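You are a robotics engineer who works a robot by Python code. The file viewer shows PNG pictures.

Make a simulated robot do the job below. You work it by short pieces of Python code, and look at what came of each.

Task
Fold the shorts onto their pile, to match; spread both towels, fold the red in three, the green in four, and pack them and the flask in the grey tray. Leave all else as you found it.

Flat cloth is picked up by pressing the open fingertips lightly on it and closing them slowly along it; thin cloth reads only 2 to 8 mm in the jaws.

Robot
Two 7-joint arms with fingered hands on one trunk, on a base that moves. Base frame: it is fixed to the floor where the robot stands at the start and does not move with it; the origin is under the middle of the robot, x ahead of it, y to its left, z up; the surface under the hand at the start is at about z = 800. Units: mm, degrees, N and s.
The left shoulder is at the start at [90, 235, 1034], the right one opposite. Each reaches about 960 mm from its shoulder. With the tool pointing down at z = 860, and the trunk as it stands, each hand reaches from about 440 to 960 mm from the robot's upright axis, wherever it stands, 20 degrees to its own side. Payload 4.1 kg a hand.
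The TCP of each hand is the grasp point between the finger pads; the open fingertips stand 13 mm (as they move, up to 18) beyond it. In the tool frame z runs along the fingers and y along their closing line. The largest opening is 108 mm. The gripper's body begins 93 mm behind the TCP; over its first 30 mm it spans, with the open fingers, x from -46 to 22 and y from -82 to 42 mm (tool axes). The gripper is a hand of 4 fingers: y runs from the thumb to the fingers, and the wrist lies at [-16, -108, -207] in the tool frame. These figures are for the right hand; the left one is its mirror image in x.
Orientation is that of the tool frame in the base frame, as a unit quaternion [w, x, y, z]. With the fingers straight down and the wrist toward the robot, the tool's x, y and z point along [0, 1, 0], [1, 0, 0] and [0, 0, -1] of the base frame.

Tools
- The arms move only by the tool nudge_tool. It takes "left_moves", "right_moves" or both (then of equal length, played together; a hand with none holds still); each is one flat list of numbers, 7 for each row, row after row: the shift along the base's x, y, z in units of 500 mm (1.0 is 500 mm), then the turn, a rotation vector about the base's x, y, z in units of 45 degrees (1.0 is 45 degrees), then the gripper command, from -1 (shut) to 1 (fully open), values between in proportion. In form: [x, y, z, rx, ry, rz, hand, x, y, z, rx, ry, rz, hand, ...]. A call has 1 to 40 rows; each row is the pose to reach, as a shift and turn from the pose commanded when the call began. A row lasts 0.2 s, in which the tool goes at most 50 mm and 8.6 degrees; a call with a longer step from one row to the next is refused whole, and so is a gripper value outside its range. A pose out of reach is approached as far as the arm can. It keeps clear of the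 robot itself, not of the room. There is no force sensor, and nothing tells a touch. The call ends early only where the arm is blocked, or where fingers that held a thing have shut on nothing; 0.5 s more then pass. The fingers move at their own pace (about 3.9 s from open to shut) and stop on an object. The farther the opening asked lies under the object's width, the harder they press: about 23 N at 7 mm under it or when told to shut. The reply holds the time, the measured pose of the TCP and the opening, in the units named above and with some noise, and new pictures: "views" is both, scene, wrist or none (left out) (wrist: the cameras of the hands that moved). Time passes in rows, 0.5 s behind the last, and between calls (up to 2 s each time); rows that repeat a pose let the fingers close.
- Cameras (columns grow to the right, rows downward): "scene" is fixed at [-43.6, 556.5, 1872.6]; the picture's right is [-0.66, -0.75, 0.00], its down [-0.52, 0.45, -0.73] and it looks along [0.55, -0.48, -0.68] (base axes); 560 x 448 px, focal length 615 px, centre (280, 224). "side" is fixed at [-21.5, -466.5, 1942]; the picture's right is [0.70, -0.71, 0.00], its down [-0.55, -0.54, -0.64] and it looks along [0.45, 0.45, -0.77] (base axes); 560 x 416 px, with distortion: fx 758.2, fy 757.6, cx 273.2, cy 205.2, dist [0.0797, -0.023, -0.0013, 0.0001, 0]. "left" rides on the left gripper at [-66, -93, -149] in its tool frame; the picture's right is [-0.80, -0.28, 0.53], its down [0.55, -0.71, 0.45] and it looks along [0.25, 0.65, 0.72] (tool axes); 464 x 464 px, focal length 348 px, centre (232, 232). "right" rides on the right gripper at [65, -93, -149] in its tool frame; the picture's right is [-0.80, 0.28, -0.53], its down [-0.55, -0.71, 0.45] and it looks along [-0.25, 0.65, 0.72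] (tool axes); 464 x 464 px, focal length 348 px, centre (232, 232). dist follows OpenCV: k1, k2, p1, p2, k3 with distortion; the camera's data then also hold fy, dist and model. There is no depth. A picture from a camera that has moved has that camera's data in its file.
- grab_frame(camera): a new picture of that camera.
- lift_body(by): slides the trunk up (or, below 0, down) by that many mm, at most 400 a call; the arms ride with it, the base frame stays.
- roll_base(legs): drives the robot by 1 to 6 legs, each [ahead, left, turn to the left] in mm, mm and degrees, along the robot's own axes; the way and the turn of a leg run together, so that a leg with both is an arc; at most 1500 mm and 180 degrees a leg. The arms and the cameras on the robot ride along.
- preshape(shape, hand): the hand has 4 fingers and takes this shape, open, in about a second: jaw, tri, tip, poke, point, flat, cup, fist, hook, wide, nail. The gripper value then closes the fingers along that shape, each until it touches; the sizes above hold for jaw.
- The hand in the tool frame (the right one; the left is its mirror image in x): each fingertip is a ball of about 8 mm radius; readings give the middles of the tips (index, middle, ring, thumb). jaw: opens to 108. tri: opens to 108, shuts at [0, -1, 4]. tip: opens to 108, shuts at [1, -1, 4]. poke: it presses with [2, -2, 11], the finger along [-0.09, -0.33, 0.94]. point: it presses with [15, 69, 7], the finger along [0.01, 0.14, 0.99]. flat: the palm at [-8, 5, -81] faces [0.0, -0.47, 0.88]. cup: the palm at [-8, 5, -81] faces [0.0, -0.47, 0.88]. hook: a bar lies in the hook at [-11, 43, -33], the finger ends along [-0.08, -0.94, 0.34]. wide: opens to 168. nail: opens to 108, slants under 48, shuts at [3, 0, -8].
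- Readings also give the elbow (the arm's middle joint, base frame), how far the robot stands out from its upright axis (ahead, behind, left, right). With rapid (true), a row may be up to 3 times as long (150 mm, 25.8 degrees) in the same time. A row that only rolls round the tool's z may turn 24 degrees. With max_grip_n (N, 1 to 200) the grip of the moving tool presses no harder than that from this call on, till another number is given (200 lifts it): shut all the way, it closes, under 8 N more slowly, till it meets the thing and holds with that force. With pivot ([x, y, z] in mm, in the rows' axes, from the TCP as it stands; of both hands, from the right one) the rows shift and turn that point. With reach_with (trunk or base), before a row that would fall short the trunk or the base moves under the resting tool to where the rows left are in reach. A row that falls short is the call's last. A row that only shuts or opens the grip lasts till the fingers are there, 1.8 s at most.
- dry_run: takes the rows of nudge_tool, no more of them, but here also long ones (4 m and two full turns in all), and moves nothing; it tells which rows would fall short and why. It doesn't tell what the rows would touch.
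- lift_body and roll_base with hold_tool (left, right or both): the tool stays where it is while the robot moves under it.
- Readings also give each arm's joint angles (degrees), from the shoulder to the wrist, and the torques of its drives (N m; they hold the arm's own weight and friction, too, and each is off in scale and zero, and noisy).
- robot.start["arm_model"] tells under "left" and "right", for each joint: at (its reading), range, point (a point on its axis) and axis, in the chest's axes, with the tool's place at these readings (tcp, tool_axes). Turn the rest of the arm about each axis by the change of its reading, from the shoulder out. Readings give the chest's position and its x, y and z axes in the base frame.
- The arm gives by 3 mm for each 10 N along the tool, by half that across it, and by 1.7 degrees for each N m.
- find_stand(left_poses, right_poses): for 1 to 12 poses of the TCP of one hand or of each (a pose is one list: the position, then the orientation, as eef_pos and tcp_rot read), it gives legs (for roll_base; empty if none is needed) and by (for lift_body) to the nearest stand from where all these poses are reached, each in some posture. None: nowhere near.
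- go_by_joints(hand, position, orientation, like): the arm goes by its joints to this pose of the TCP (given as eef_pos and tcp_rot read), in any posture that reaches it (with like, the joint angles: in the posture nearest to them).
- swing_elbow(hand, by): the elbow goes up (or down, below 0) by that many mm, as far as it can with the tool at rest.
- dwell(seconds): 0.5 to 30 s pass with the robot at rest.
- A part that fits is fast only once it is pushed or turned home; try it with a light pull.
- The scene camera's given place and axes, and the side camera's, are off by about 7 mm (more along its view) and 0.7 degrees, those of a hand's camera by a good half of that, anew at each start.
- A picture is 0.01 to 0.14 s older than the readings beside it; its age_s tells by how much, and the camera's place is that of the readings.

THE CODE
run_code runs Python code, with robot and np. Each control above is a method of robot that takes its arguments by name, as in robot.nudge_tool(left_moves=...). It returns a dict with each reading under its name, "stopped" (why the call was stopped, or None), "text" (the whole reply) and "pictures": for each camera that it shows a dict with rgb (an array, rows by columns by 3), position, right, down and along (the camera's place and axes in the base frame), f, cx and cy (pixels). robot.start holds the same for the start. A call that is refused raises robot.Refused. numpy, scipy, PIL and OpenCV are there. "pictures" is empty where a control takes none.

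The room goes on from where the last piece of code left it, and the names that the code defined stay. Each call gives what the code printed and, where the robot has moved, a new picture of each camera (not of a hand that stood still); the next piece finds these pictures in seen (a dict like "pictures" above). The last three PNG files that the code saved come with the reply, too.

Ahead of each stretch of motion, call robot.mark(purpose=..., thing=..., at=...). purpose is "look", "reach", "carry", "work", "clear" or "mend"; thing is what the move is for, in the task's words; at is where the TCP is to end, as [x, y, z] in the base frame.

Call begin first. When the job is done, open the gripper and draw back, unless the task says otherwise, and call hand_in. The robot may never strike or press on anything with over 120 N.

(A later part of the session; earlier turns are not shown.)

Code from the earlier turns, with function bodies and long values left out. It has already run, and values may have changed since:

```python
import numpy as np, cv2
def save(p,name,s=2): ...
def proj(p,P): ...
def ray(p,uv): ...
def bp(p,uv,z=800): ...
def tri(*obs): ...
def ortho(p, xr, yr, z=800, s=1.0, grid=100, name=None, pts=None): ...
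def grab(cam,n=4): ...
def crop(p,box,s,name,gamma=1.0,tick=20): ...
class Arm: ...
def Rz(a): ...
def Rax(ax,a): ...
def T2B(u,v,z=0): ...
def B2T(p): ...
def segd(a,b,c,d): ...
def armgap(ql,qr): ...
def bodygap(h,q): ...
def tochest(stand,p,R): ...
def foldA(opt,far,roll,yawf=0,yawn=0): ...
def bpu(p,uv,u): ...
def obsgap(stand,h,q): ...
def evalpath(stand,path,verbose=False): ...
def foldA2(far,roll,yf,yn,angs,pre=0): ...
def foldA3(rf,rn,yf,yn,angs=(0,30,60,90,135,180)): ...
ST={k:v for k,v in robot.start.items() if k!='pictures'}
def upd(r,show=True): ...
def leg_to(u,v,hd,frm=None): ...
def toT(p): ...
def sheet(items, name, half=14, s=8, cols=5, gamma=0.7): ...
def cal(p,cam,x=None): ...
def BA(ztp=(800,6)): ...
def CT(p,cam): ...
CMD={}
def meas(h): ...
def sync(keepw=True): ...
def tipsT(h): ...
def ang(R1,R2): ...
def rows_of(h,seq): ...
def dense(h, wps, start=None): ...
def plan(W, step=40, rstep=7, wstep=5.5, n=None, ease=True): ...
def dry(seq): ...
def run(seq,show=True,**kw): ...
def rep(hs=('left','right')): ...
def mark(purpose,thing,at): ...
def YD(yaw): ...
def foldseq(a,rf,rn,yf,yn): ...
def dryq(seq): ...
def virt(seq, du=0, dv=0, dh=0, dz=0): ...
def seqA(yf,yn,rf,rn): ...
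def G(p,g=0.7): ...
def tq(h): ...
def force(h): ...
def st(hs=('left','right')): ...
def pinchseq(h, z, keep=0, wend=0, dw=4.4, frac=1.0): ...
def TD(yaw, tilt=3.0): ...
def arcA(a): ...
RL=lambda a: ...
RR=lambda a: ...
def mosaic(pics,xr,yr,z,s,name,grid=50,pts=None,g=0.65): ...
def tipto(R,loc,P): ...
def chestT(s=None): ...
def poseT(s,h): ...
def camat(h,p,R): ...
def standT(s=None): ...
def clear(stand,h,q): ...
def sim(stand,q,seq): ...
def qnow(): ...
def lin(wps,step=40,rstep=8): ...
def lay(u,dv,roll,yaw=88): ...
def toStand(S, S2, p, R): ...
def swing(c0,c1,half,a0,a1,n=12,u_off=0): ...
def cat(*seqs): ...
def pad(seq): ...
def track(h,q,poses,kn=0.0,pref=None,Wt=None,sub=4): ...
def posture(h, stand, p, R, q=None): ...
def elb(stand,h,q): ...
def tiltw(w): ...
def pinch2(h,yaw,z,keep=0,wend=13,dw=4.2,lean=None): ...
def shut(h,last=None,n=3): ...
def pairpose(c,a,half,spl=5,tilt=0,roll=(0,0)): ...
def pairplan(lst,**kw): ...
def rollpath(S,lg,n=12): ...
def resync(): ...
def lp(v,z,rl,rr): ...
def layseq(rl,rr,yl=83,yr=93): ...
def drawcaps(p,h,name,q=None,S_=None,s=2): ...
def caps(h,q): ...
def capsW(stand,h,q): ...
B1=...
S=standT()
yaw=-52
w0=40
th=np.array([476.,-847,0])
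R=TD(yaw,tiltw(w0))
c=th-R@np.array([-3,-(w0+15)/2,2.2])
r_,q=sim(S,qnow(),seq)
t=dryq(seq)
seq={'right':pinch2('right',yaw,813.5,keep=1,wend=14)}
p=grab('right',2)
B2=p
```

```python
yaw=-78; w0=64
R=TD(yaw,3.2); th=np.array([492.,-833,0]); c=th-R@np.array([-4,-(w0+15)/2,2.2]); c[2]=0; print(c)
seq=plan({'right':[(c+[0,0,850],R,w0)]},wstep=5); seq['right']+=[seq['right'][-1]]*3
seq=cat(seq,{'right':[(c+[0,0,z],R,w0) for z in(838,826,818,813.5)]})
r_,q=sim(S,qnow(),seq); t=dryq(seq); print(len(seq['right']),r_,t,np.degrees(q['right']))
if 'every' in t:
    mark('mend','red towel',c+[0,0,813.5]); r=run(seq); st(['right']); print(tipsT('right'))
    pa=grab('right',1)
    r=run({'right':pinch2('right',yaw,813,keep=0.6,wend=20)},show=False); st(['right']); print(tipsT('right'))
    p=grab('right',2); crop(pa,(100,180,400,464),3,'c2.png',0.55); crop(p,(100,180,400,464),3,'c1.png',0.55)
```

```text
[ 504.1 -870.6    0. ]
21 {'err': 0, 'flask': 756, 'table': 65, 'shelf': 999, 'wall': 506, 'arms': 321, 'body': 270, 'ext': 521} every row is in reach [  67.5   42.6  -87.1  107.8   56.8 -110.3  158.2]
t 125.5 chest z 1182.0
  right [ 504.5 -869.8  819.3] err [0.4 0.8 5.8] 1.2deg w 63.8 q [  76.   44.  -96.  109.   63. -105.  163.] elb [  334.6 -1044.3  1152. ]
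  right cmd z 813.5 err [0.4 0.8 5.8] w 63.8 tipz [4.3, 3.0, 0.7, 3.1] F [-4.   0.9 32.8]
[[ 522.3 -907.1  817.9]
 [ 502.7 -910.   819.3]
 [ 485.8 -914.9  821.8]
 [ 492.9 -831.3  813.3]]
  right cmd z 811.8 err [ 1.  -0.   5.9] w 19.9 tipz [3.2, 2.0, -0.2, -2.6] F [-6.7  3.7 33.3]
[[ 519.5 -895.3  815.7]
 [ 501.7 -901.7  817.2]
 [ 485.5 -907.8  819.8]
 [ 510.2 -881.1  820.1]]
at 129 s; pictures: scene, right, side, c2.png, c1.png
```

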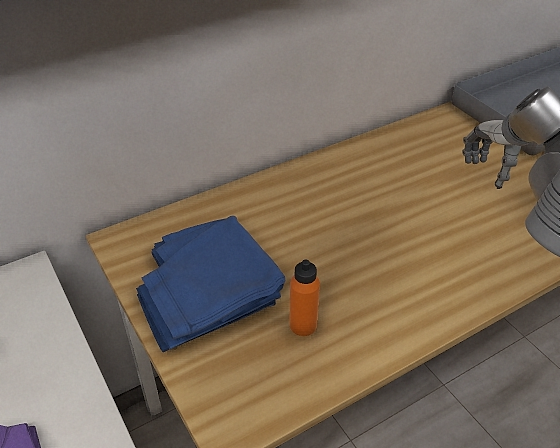

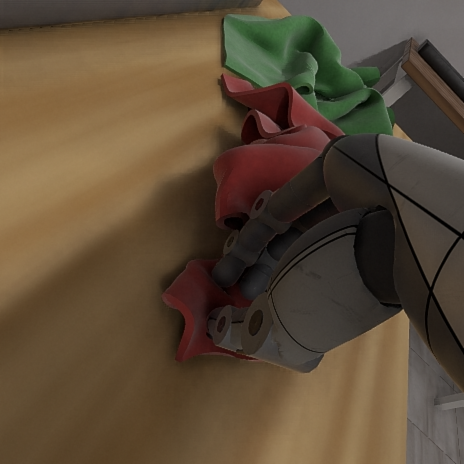

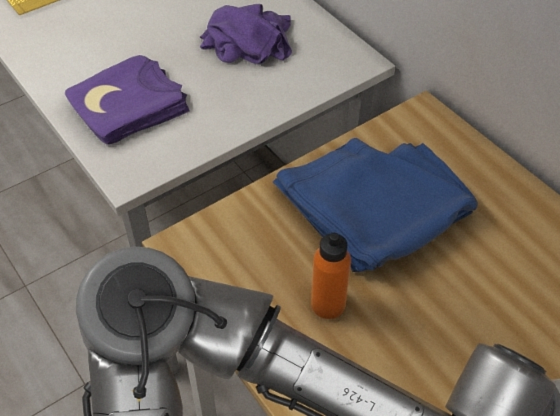

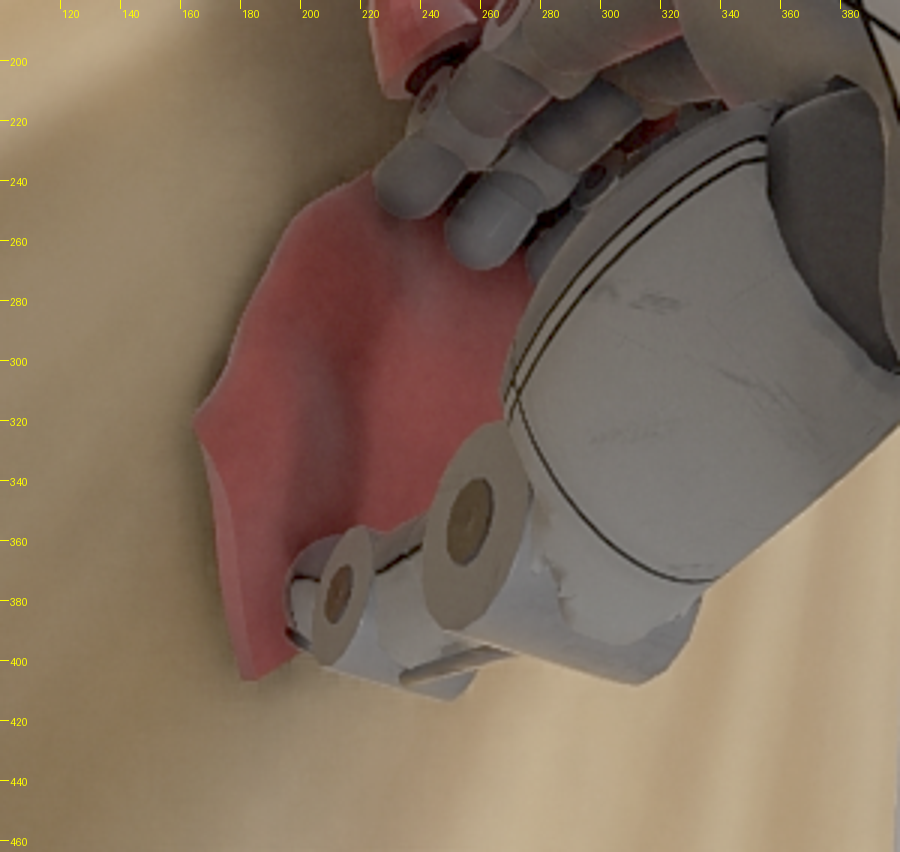

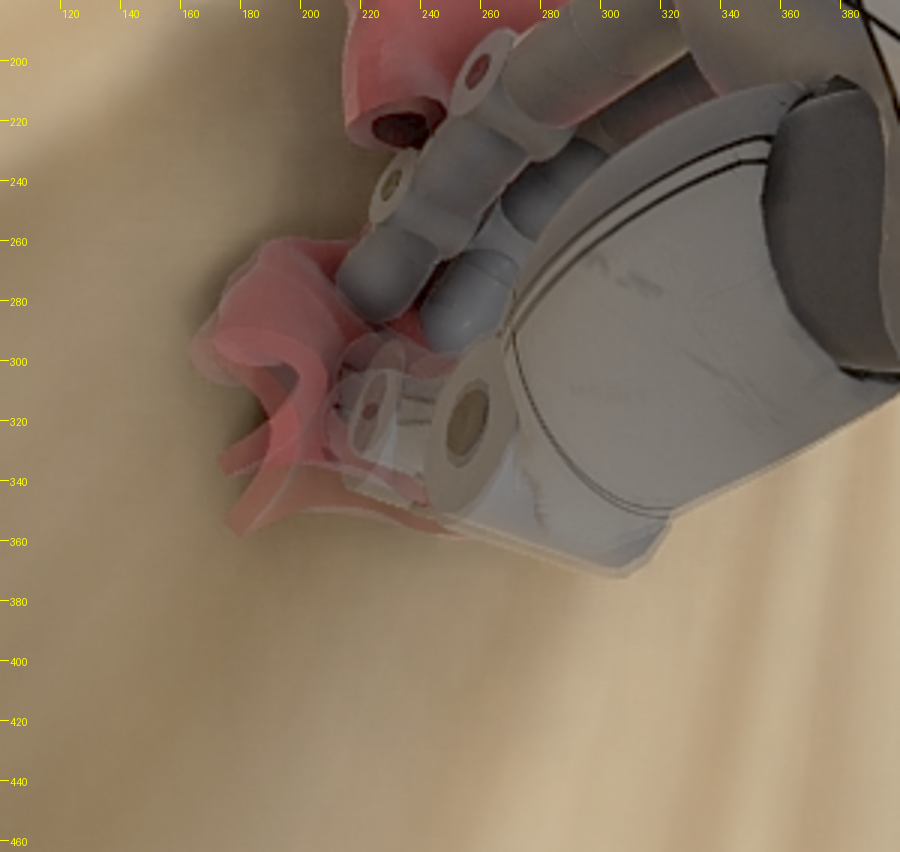

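```python
p=grab('right',1); crop(p,(130,200,330,400),4.5,'c1.png',0.5); print(ST['right_fingertips'])
r=robot.grab_frame(camera='right'); print(r['text'][:900])
```

```text
[[8.9, 13.7, 3.2], [-9.9, 16.3, 2.0], [-27.0, 19.0, -0.2], [2.9, -1.6, -2.6]]
taken
at 129 s; pictures: c1.png
```

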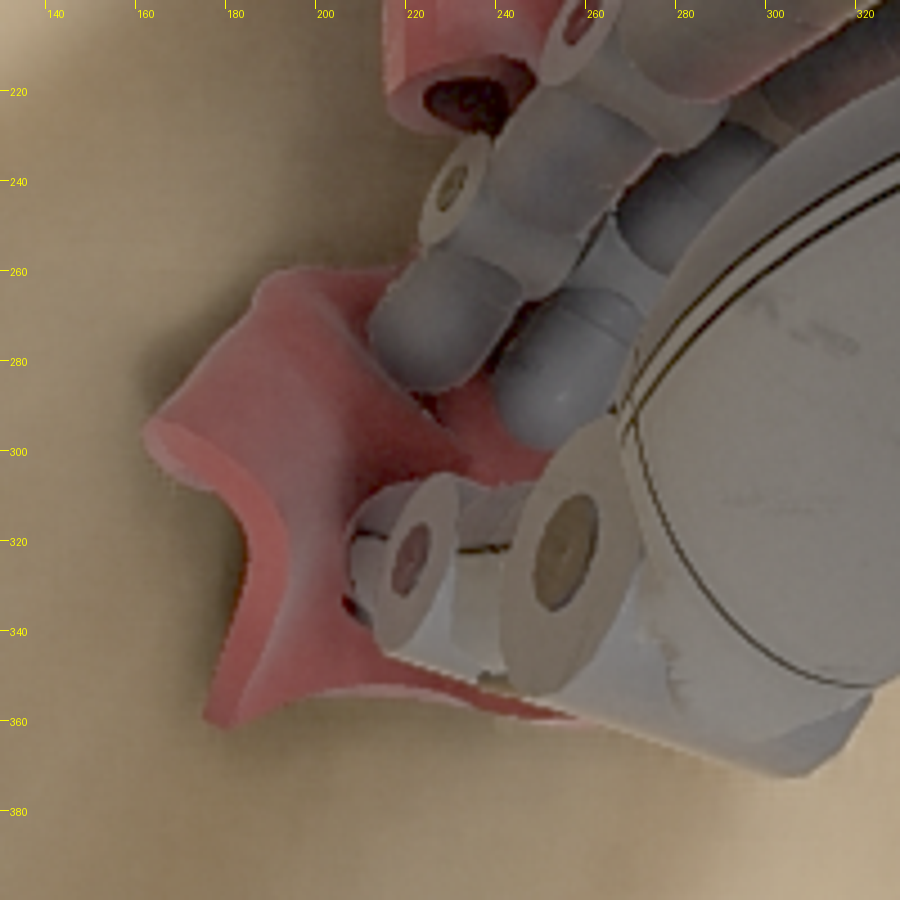

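```python
mark('mend','red towel',[500,-850,860])
seq=plan({'right':[(CMD['right'][0]+[0,2,22],None,28),([500,-850,865],TD(-15,2),78)]})
seq['right']+=[seq['right'][-1]]
r=run(seq)
B3=grab('right',3); crop(B3,(80,200,380,464),3,'c1.png',0.55)
mosaic([('right',B3)],(400,620),(-1020,-790),803,3.5,'o1.png',grid=20,pts=tipsT('right'))
```

```text
t 132.5 chest z 1183.3
  right [ 499.9 -849.3  865.6] err [-0.1  0.7  0.6] 0.5deg w 77.5 q [  80.   61. -106.  127.   30.  -73.  118.] elb [  281.2 -1128.6  1213. ]
at 132 s; pictures: scene, right, side, c1.png, o1.png
```

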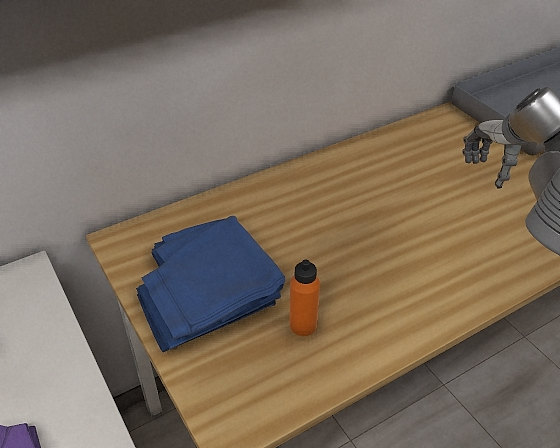

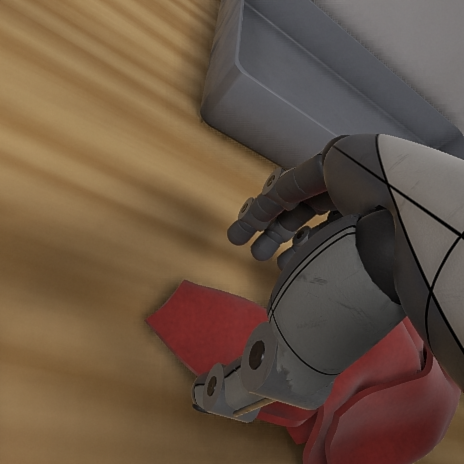

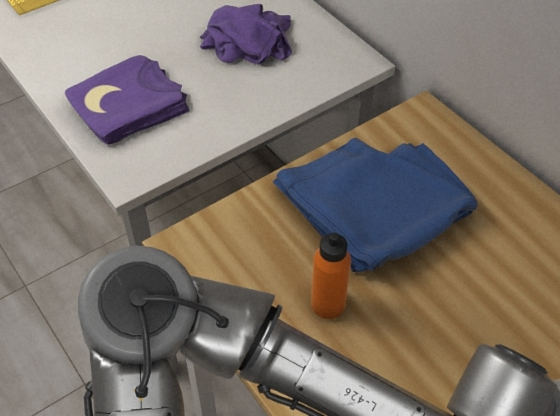

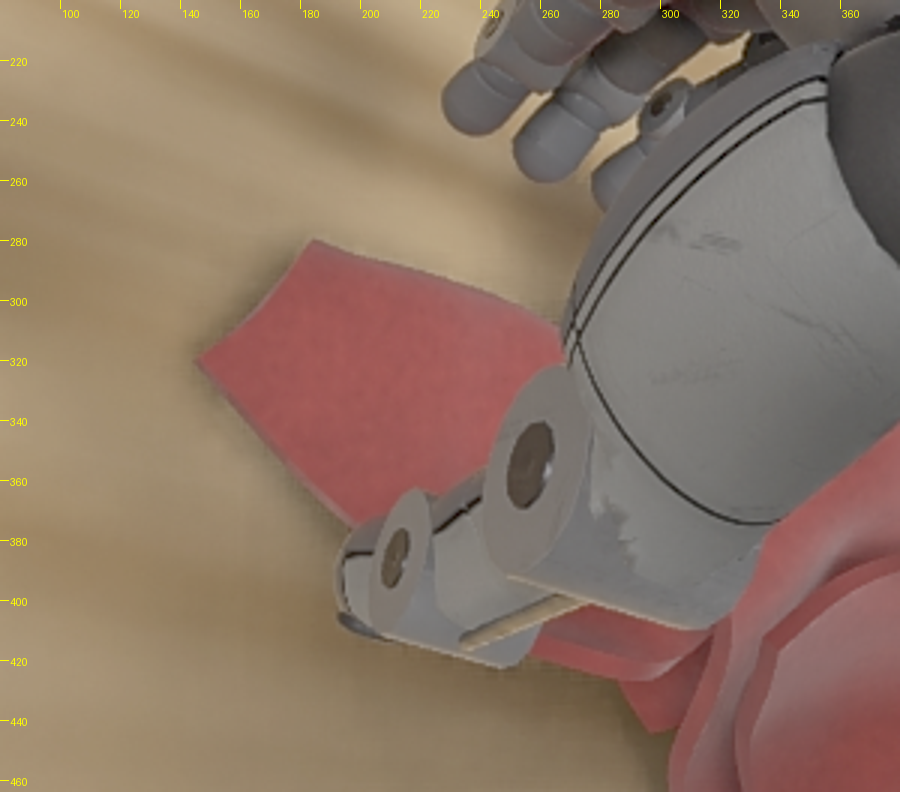

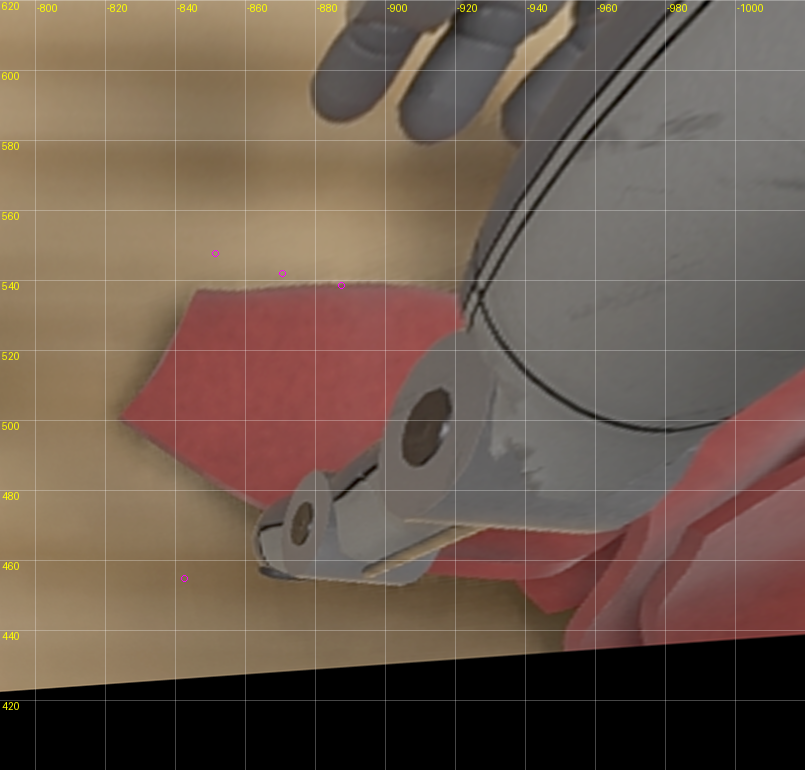

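```python
yaw=-10; w0=78; R=TD(yaw,1.8); c=np.array([507,-858,0.])
r=run({'right':[(c+[0,0,z],R,w0) for z in(850,832,820,813,810)]},show=False); st(['right']); print(tipsT('right'))
r=run({'right':pinch2('right',yaw,810,keep=0,wend=22)},show=False); st(['right']); print(tipsT('right'))
p=grab('right',1); crop(p,(130,200,330,400),4.5,'c1.png',0.5)
```

```text
right cmd z 810.0 err [0.1 0.5 2.9] w 76.0 tipz [4.2, 4.0, -0.3, 1.0] F [-9.5 -3.9 36.3]
[[ 554.7 -856.2  809.9]
 [ 550.5 -875.7  810.2]
 [ 548.5 -892.8  814.6]
 [ 460.5 -854.   810.7]]
  right cmd z 809.0 err [1.  0.4 2.6] w 19.7 tipz [3.5, 4.5, 0.1, 0.9] F [-11.5  -4.7  35.3]
[[ 526.8 -852.7  809.4]
 [ 524.  -869.9  808.4]
 [ 515.9 -887.7  812.5]
 [ 499.9 -855.1  810.1]]
at 137 s; pictures: scene, right, side, c1.png
```

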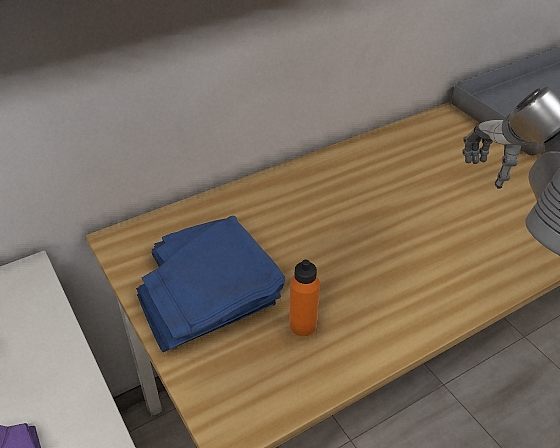

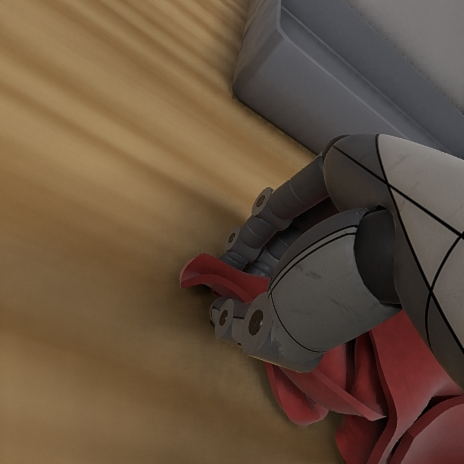

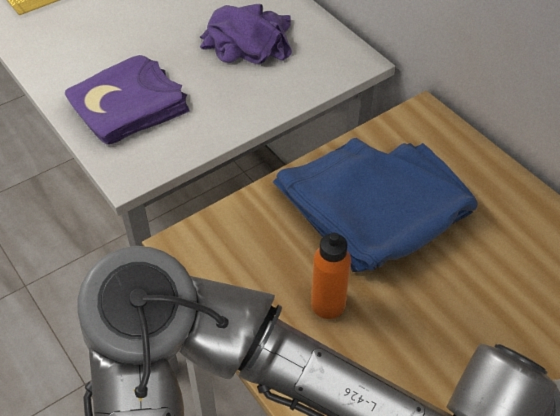

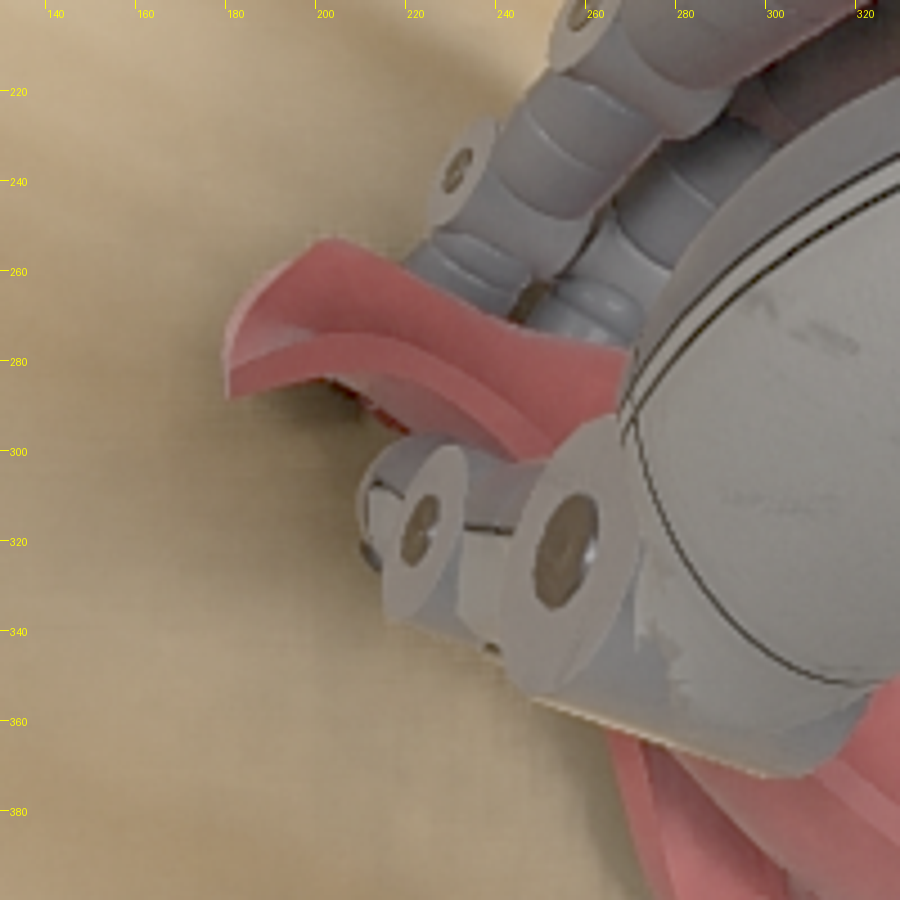

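```python
p0,R0,_=CMD['right']
r=run({'right':[(p0,R0,15),(p0,R0,10)]+shut('right',n=2)},show=False); st(['right']); print(ST['right_fingertips'])
def PD(yaw,pitch): return YD(yaw)@Rax([1,0,0],pitch)   # pitch>0: fingers point forward
print(PD(0,60)[:,2])
S=standT()
r=run(plan({'right':[([507,-860,900],TD(-10,0),0)]},step=18)); print(ST['right_fingertips'])
```

```text
right cmd z 809.0 err [0.3 0.5 2.2] w 14.9 tipz [3.3, 4.2, 0.7, 0.3] F [-9.1 -4.7 36.2]
[[8.0, 13.1, 3.3], [-9.9, 14.9, 4.2], [-27.9, 12.1, 0.7], [1.7, -6.5, 0.3]]
[-0.9  0.  -0.5]
t 140.9 chest z 1181.3
  right [ 507.7 -859.5  900.2] err [0.7 0.5 0.2] 0.2deg w 11.5 q [  85.   65. -106.  128.   36.  -66.  110.] elb [  266.3 -1142.3  1246. ]
[[9.2, 12.8, 3.4], [-9.9, 14.9, 4.2], [-28.6, 10.2, 0.4], [2.2, -7.3, 1.9]]
at 141 s; pictures: scene, right, side
```

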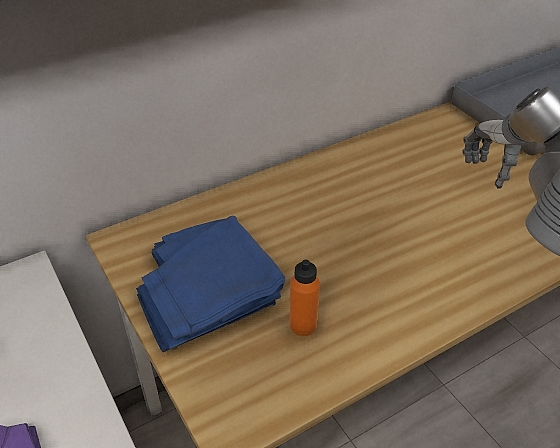

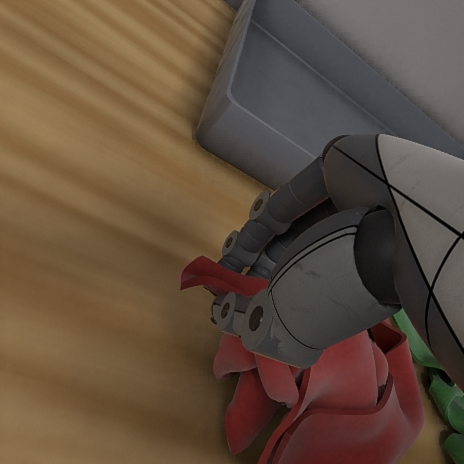

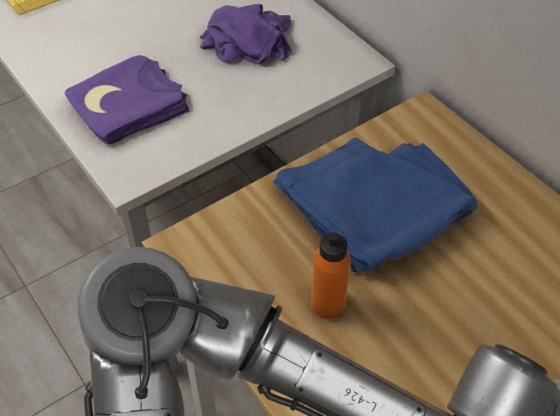

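```python
def frame(z,y):
    z=np.array(z,float); z/=np.linalg.norm(z); y=np.array(y,float); y-=z*(y@z); y/=np.linalg.norm(y)
    return np.array([np.cross(y,z),y,z]).T
S=standT()
RLs=frame([0.15,-1,-0.35],[1,0.15,0])
seq=plan({'right':[([515,-840,1120],TD(0,18)),([545,-700,1330],TD(10,40)),([570,-560,1400],TD(15,50))],
          'left':[([505,-330,1080],Rax([1,0,0],-22)@TD(-12,0)),([520,-290,1085],Rax([1,0,0],-46)@TD(-8,0)),([540,-290,1090],RLs)]},step=36)
r_,q=sim(S,qnow(),seq); t=dryq(seq); print(len(seq['right']),r_,t,[np.degrees(q[h]).round() for h in q],elb(S,'left',q['left']))
if 'every' in t and min(r_['flask'],r_['shelf'],r_['table'])>30:
    mark('work','red towel',[570,-560,1400]); r=run(seq)
    upd(robot.dwell(seconds=1.0),False)
    P1={c:grab(c,1) for c in('scene','left','right')}
    crop(P1['scene'],(400,0,560,260),4,'c1.png',0.6)
```

```text
19 {'err': 0, 'flask': 211, 'table': 171, 'shelf': 999, 'wall': 500, 'arms': 353, 'body': 237, 'ext': 510} every row is in reach [array([ 42.,  95., -46., 104., 162., -21.,   9.]), array([117.,  44., -83., 110.,  31., -71.,  97.])] [  84.3  -36.8 1236.5]
t 146.0 chest z 1181.6
  right [ 570.7 -559.7 1399.8] err [ 0.7  0.3 -0.2] 0.2deg w 10.1 q [121.  46. -87. 111.  32. -69. 100.] elb [ 288.7 -972.1 1433. ]
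  left [ 540.1 -289.  1089.7] err [ 0.1  1.  -0.3] 0.1deg w 69.9 q [ 47.  95. -50. 104. 165. -21.   6.] elb [  82.4  -36.5 1245. ]
at 149 s; pictures: scene, right, left, side, c1.png
```

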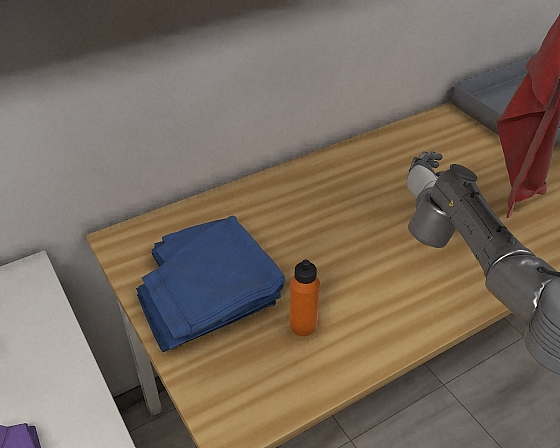

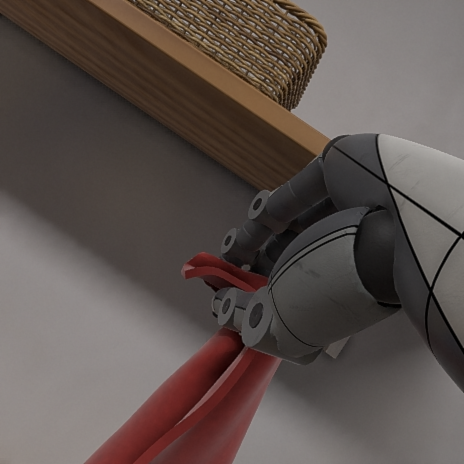

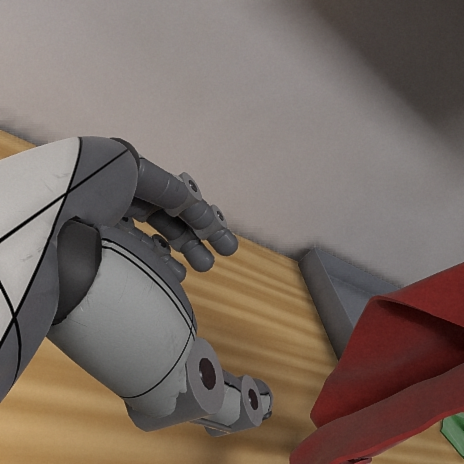

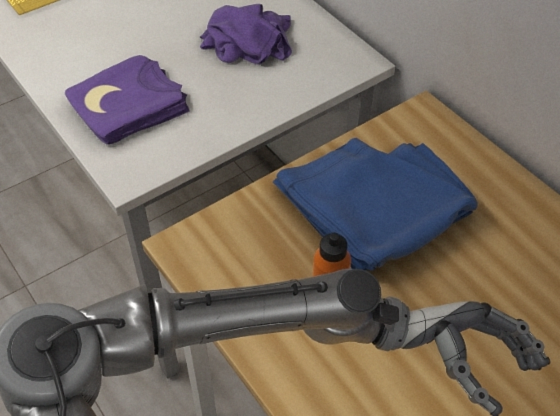

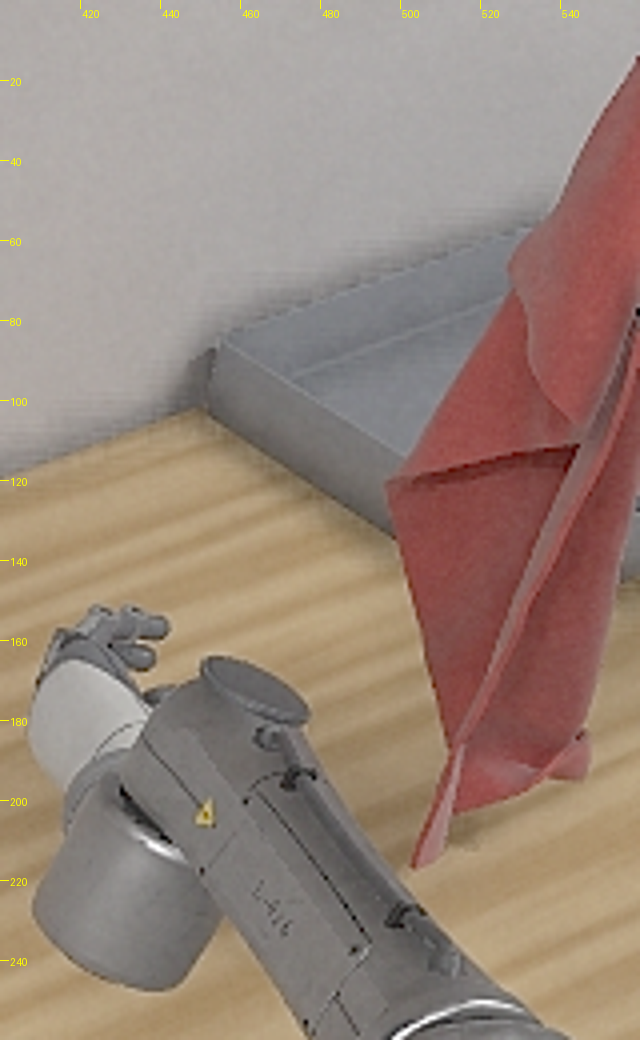

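```python
P1={c:grab(c,4) for c in('scene','left','right')}
crop(P1['scene'],(470,0,560,240),5.5,'c1.png',0.55); crop(P1['left'],(260,230,464,464),4.5,'c2.png',0.5); crop(P1['right'],(60,230,330,464),4,'c3.png',0.5)
C={c:CT(P1[c],c) for c in P1}
print(tri((C['scene'],(497,121)),(C['left'],(371,297))))
print(tri((C['scene'],(513,203)),(C['left'],(310,413))))
print(tri((C['scene'],(504,217)),(C['left'],(289,459))))
print(bp(C['scene'],(504,217),800),bp(C['scene'],(547,193),800),bp(C['scene'],(513,203),800))
```

```text
(array([ 655. , -546.6, 1055.8]), [1.4, 1.4])
(array([ 632.2, -681.5,  783.1]), [22.5, 22.5])
(array([ 555. , -553.9,  836.8]), [14.0, 14.0])
[ 571.6 -572.   800. ] [ 579.8 -743.1  800. ] [ 598.6 -633.7  800. ]
at 154 s; pictures: c1.png, c2.png, c3.png
```

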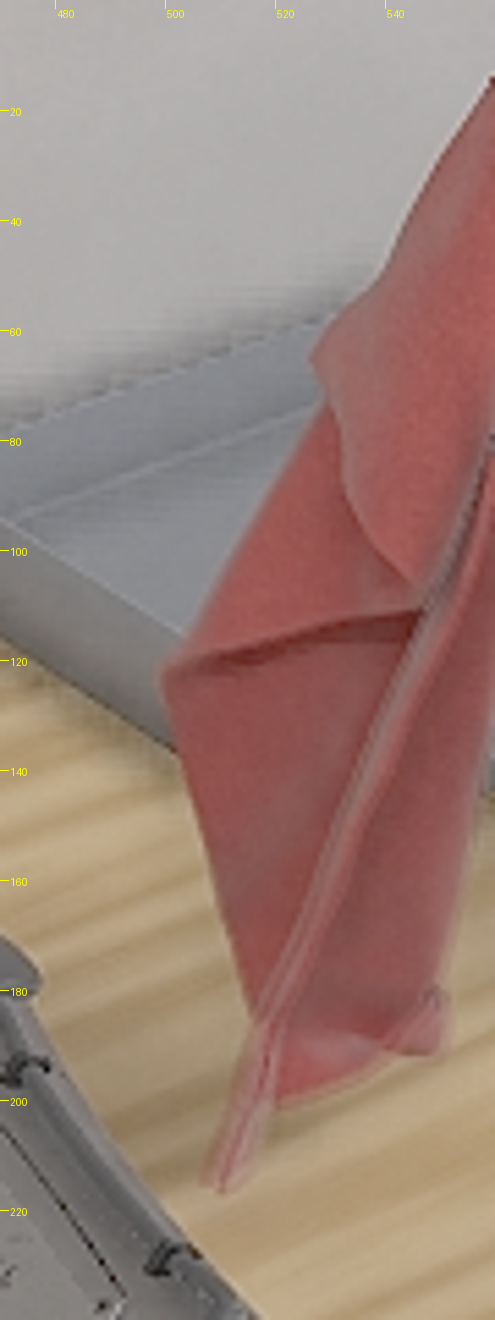

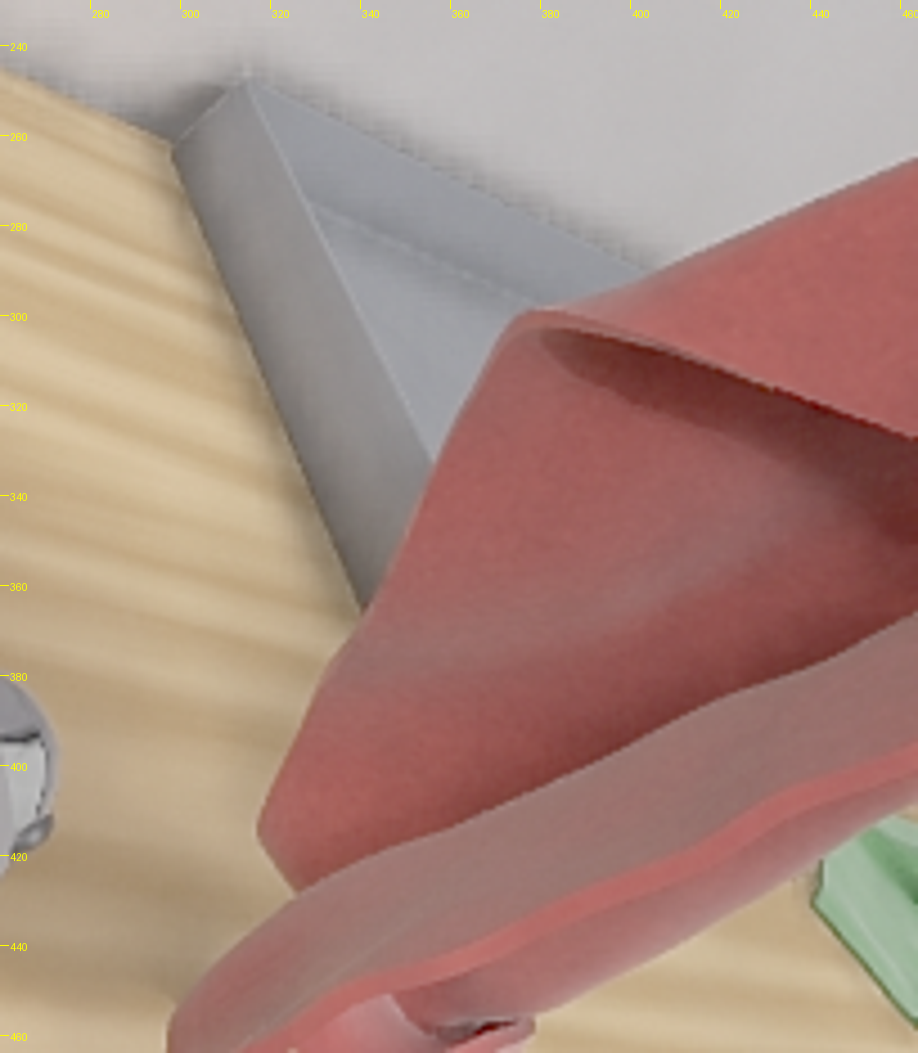

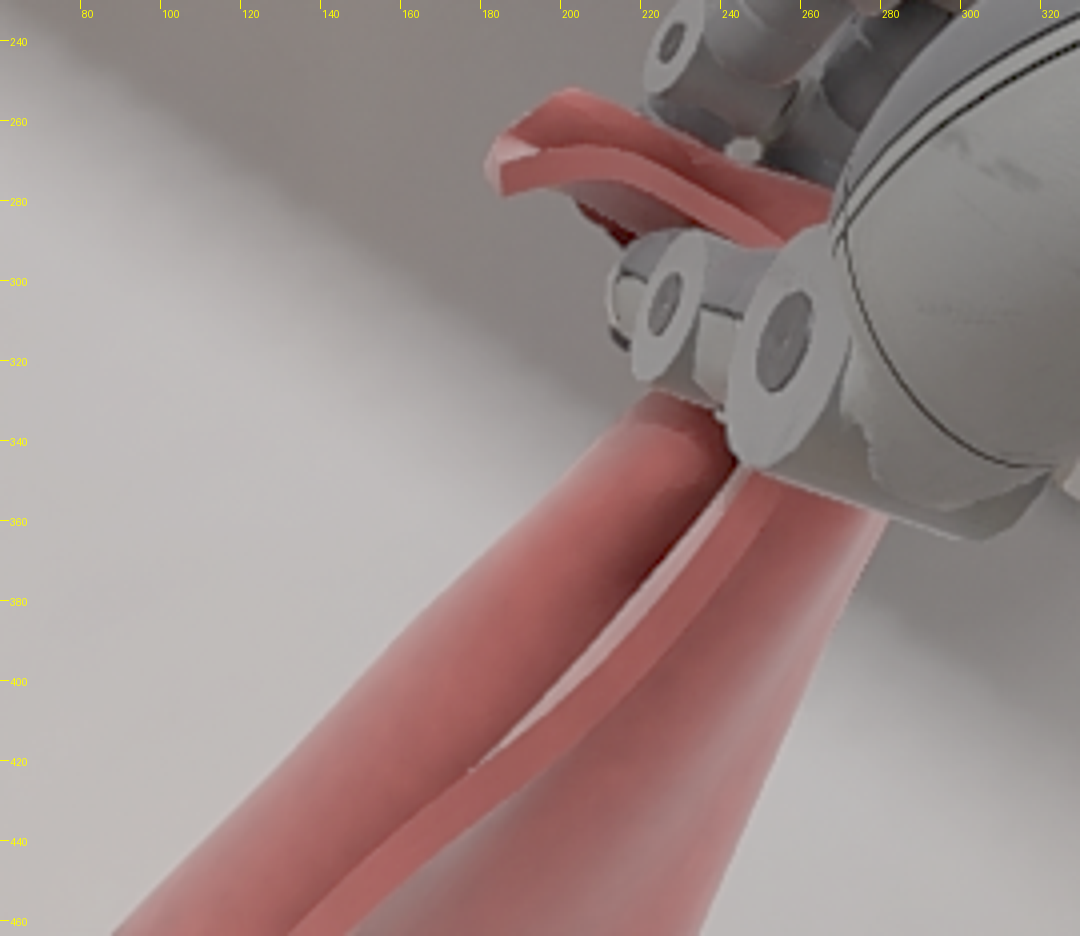

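```python
def raypoly(pA,uv,pB,poly,zr=(800,1400)):
    # point on A's ray whose image in B lies nearest to a polyline
    o,d=ray(pA,uv); ts=np.linspace(100,2200,4200); P=o+ts[:,None]*d; P=P[(P[:,2]>zr[0])&(P[:,2]<zr[1])]
    U=proj(pB,P); poly=np.array(poly,float); Q=np.concatenate([a+(b-a)*np.linspace(0,1,60)[:,None] for a,b in zip(poly,poly[1:])])
    D=np.linalg.norm(U[:,None]-Q[None],axis=2).min(1); i=D.argmin(); return P[i],D[i].round(1),U[i]
edgeL=[(464,398),(430,410),(410,422),(375,438),(340,450),(315,464),(285,485),(250,510)]
for uv in [(555,100),(545,122),(535,143),(526,168),(519,183),(509,216)]: print(uv,raypoly(C['scene'],uv,C['left'],edgeL))
print(tri((C['scene'],(519,201)),(C['left'],(317,414))))
```

```text
(555, 100) (array([ 627.7, -709.9, 1074.1]), np.float64(60.0), array([464.8, 338. ]))
(545, 122) (array([ 560.2, -590.2, 1090.2]), np.float64(32.7), array([468.7, 365.6]))
(535, 143) (array([ 518.9, -512.9, 1086. ]), np.float64(0.2), array([454.4, 401.4]))
(526, 168) (array([ 521.3, -514.8, 1015.2]), np.float64(0.3), array([384.6, 433.4]))
(519, 183) (array([ 524.3, -512.1,  970.8]), np.float64(0.2), array([345.2, 448.3]))
(509, 216) (array([ 516.5, -504.2,  877.7]), np.float64(0.0), array([279. , 489.2]))
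(array([ 634.5, -707.9,  776.9]), [22.5, 22.5])
at 154 s; pictures: none, as the robot has not moved
```

```python
a=np.array([0.42,-0.88,-0.2]); a/=np.linalg.norm(a); RLs=frame(a,[0.88,0.42,0])
g=np.array([528,-525,1012.])
seq=plan({'right':[([570,-560,1510],TD(15,55))],'left':[(g-a*95,RLs,64)]},step=20,rstep=4)
r_,q=sim(S,qnow(),seq); t=dryq(seq); print(len(seq['right']),r_,t,[np.degrees(q[h]).round() for h in q],elb(S,'left',q['left']))
if 'every' in t and min(r_['flask'],r_['shelf'],r_['table'])>30:
    mark('reach','red towel',g); r=run(seq)
    upd(robot.dwell(seconds=1.5),False)
    P1={c:grab(c,2) for c in('scene','left')}
    crop(P1['scene'],(440,0,560,240),4.5,'c1.png',0.55); crop(P1['left'],(180,120,464,464),3,'c2.png',0.55)
```

```text
10 {'err': 0, 'flask': 218, 'table': 198, 'shelf': 999, 'wall': 504, 'arms': 355, 'body': 249, 'ext': 542} every row is in reach [array([ 60.,  87., -76., 137., 162.,  38.,  11.]), array([125.,  45., -82., 100.,  37., -65.,  92.])] [ 142.   -54.4 1226.9]
t 157.0 chest z 1181.5
  right [ 570.9 -560.2 1509.6] err [ 0.9 -0.2 -0.4] 0.4deg w 9.2 q [127.  46. -84. 101.  38. -65.  92.] elb [ 264.4 -961.  1466. ]
  left [ 489. -441. 1031.] err [ 1.1  0.  -0.1] 0.2deg w 65.5 q [ 62.  87. -77. 137. 162.  39.  10.] elb [ 142.2  -53.6 1229. ]
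at 159 s; pictures: scene, right, left, side, c1.png, c2.png
```

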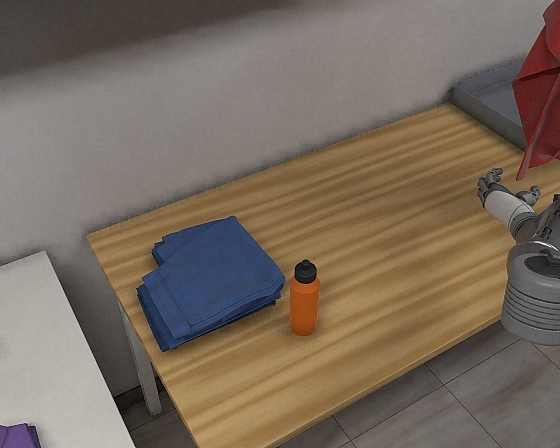

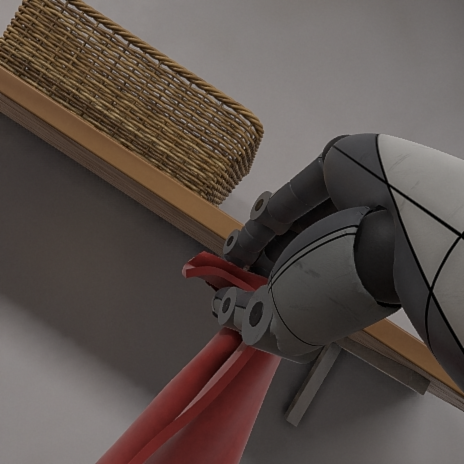

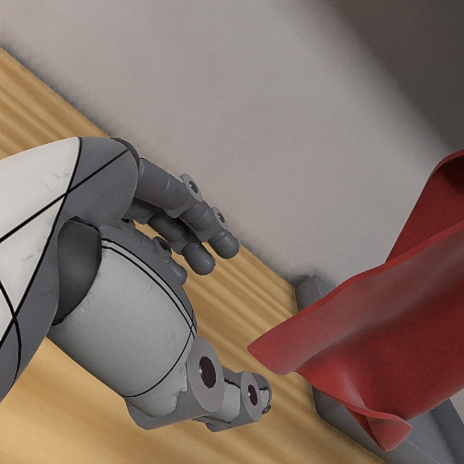

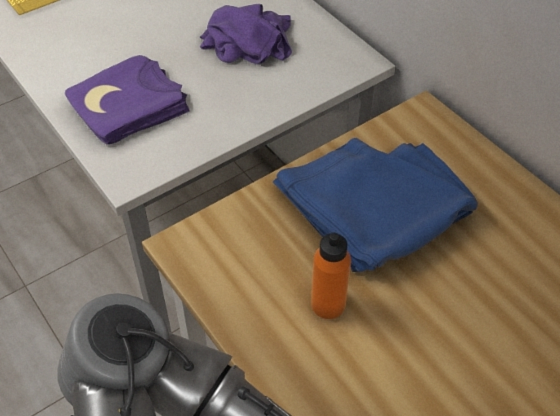

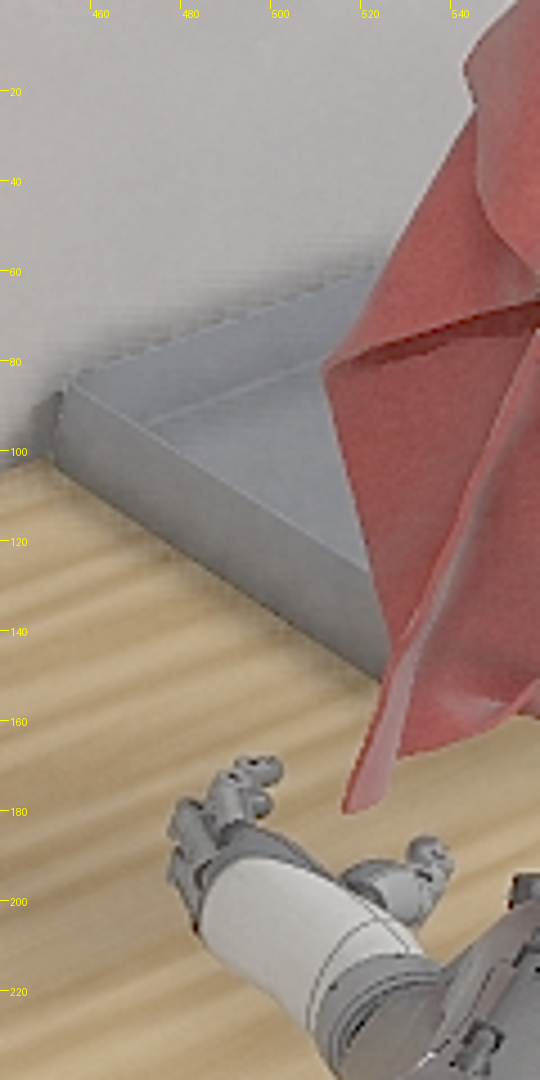

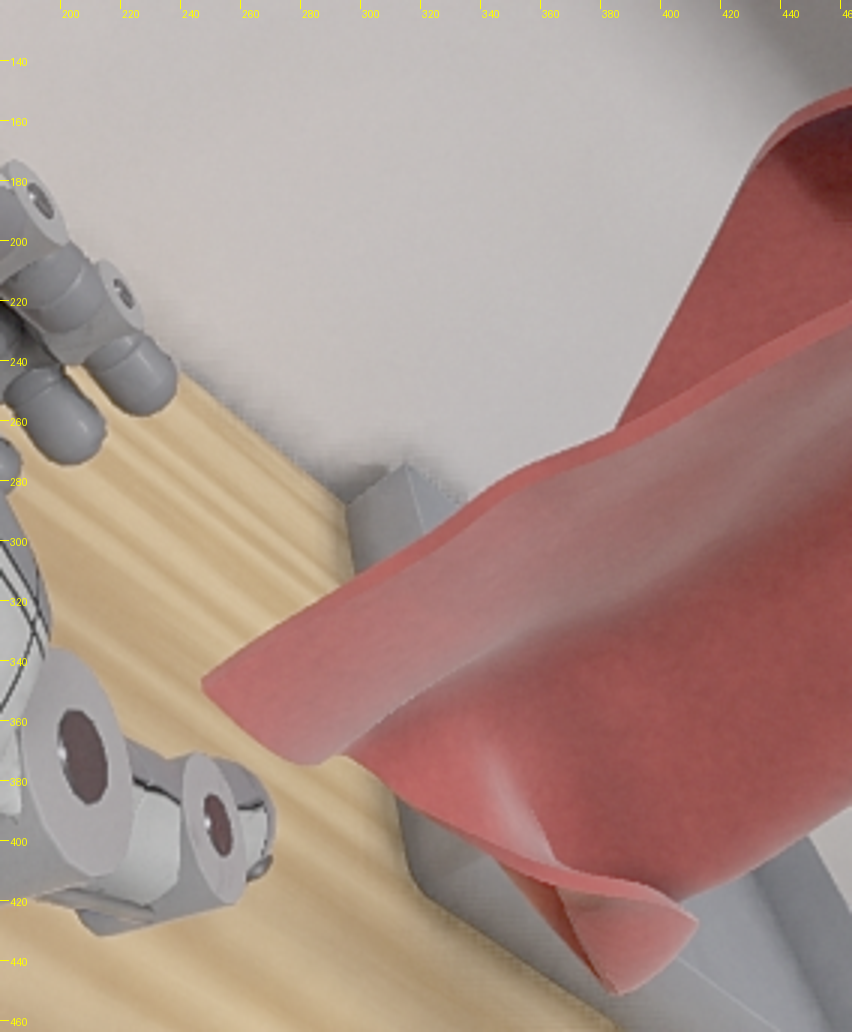

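```python
P1={c:grab(c,1) for c in('scene','left')}; C={c:CT(P1[c],c) for c in P1}
sheet([('s',P1['scene'],(516.5,180)),('l',P1['left'],(247.5,348))],'c1.png',half=24,s=8,cols=2)
X,e=tri((C['scene'],(516.5,180)),(C['left'],(247.5,348))); print(X,e)
edgeL=[(464,222),(430,237),(385,264),(350,280),(320,303),(290,320),(247,347)]
for uv in [(545,105),(535,128),(527,147),(521,164)]: print(uv,raypoly(C['scene'],uv,C['left'],edgeL))
print(tri((C['scene'],(524,178)),(C['left'],(280,374))))
print(tipsT('left'))
```

```text
[ 517.6 -488.3  994.8] [0.5, 0.5]
(545, 105) (array([ 552.6, -556.4, 1149.7]), np.float64(29.7), array([487.8, 239.8]))
(535, 128) (array([ 526. , -505.8, 1123.4]), np.float64(0.1), array([426.2, 239.4]))
(527, 147) (array([ 524.5, -497.4, 1077.7]), np.float64(0.1), array([352.4, 278.9]))
(521, 164) (array([ 524.2, -495.4, 1032.4]), np.float64(0.1), array([294.5, 317.3]))
(array([ 522.4, -524.7,  985.8]), [4.1, 4.1])
[[ 526.9 -428.8 1038.9]
 [ 525.6 -424.9 1020.2]
 [ 521.5 -418.4 1003.8]
 [ 451.9 -460.3 1026. ]]
at 159 s; pictures: c1.png
```

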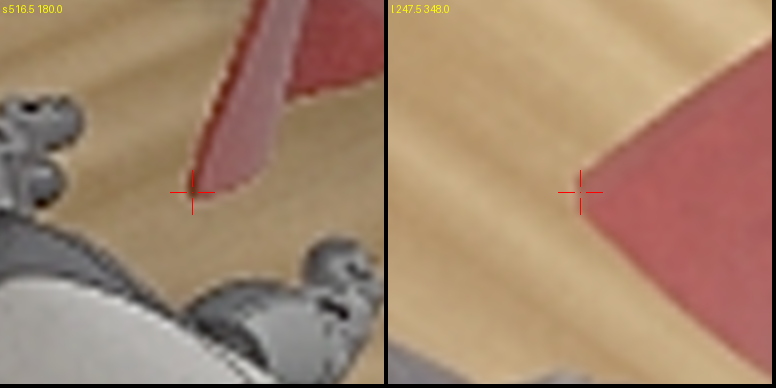

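```python
a=np.array([0.28,-0.94,-0.2]); RLs=frame(a,[0.95,0.28,0]); g=np.array([523,-511,1016.])
seq=plan({'left':[(g-RLs[:,2]*42,RLs,56),(g,RLs,44)]},step=18,wstep=5)
seq['left']+=[(g,RLs,w) for w in(38,32,26,20,14,8,0,0,0)]
t=dryq(seq); print(t)
if 'every' in t:
    r=run(seq); print(ST['left_fingertips'])
    p=grab('left',2); crop(p,(140,180,420,464),3,'c2.png',0.55)
```

```text
every row is in reach
t 165.9 chest z 1184.4
  left [ 523.7 -510.7 1016.2] err [0.7 0.3 0.2] 0.2deg w 1.9 q [ 68.  76. -83. 128. 159.  33.  12.] elb [ 210.1  -88.5 1212. ]
[[-8.5, 8.8, 3.3], [11.7, 4.3, 4.6], [28.7, 2.1, 0.7], [-1.7, -6.0, 1.7]]
at 167 s; pictures: scene, left, side, c2.png
```

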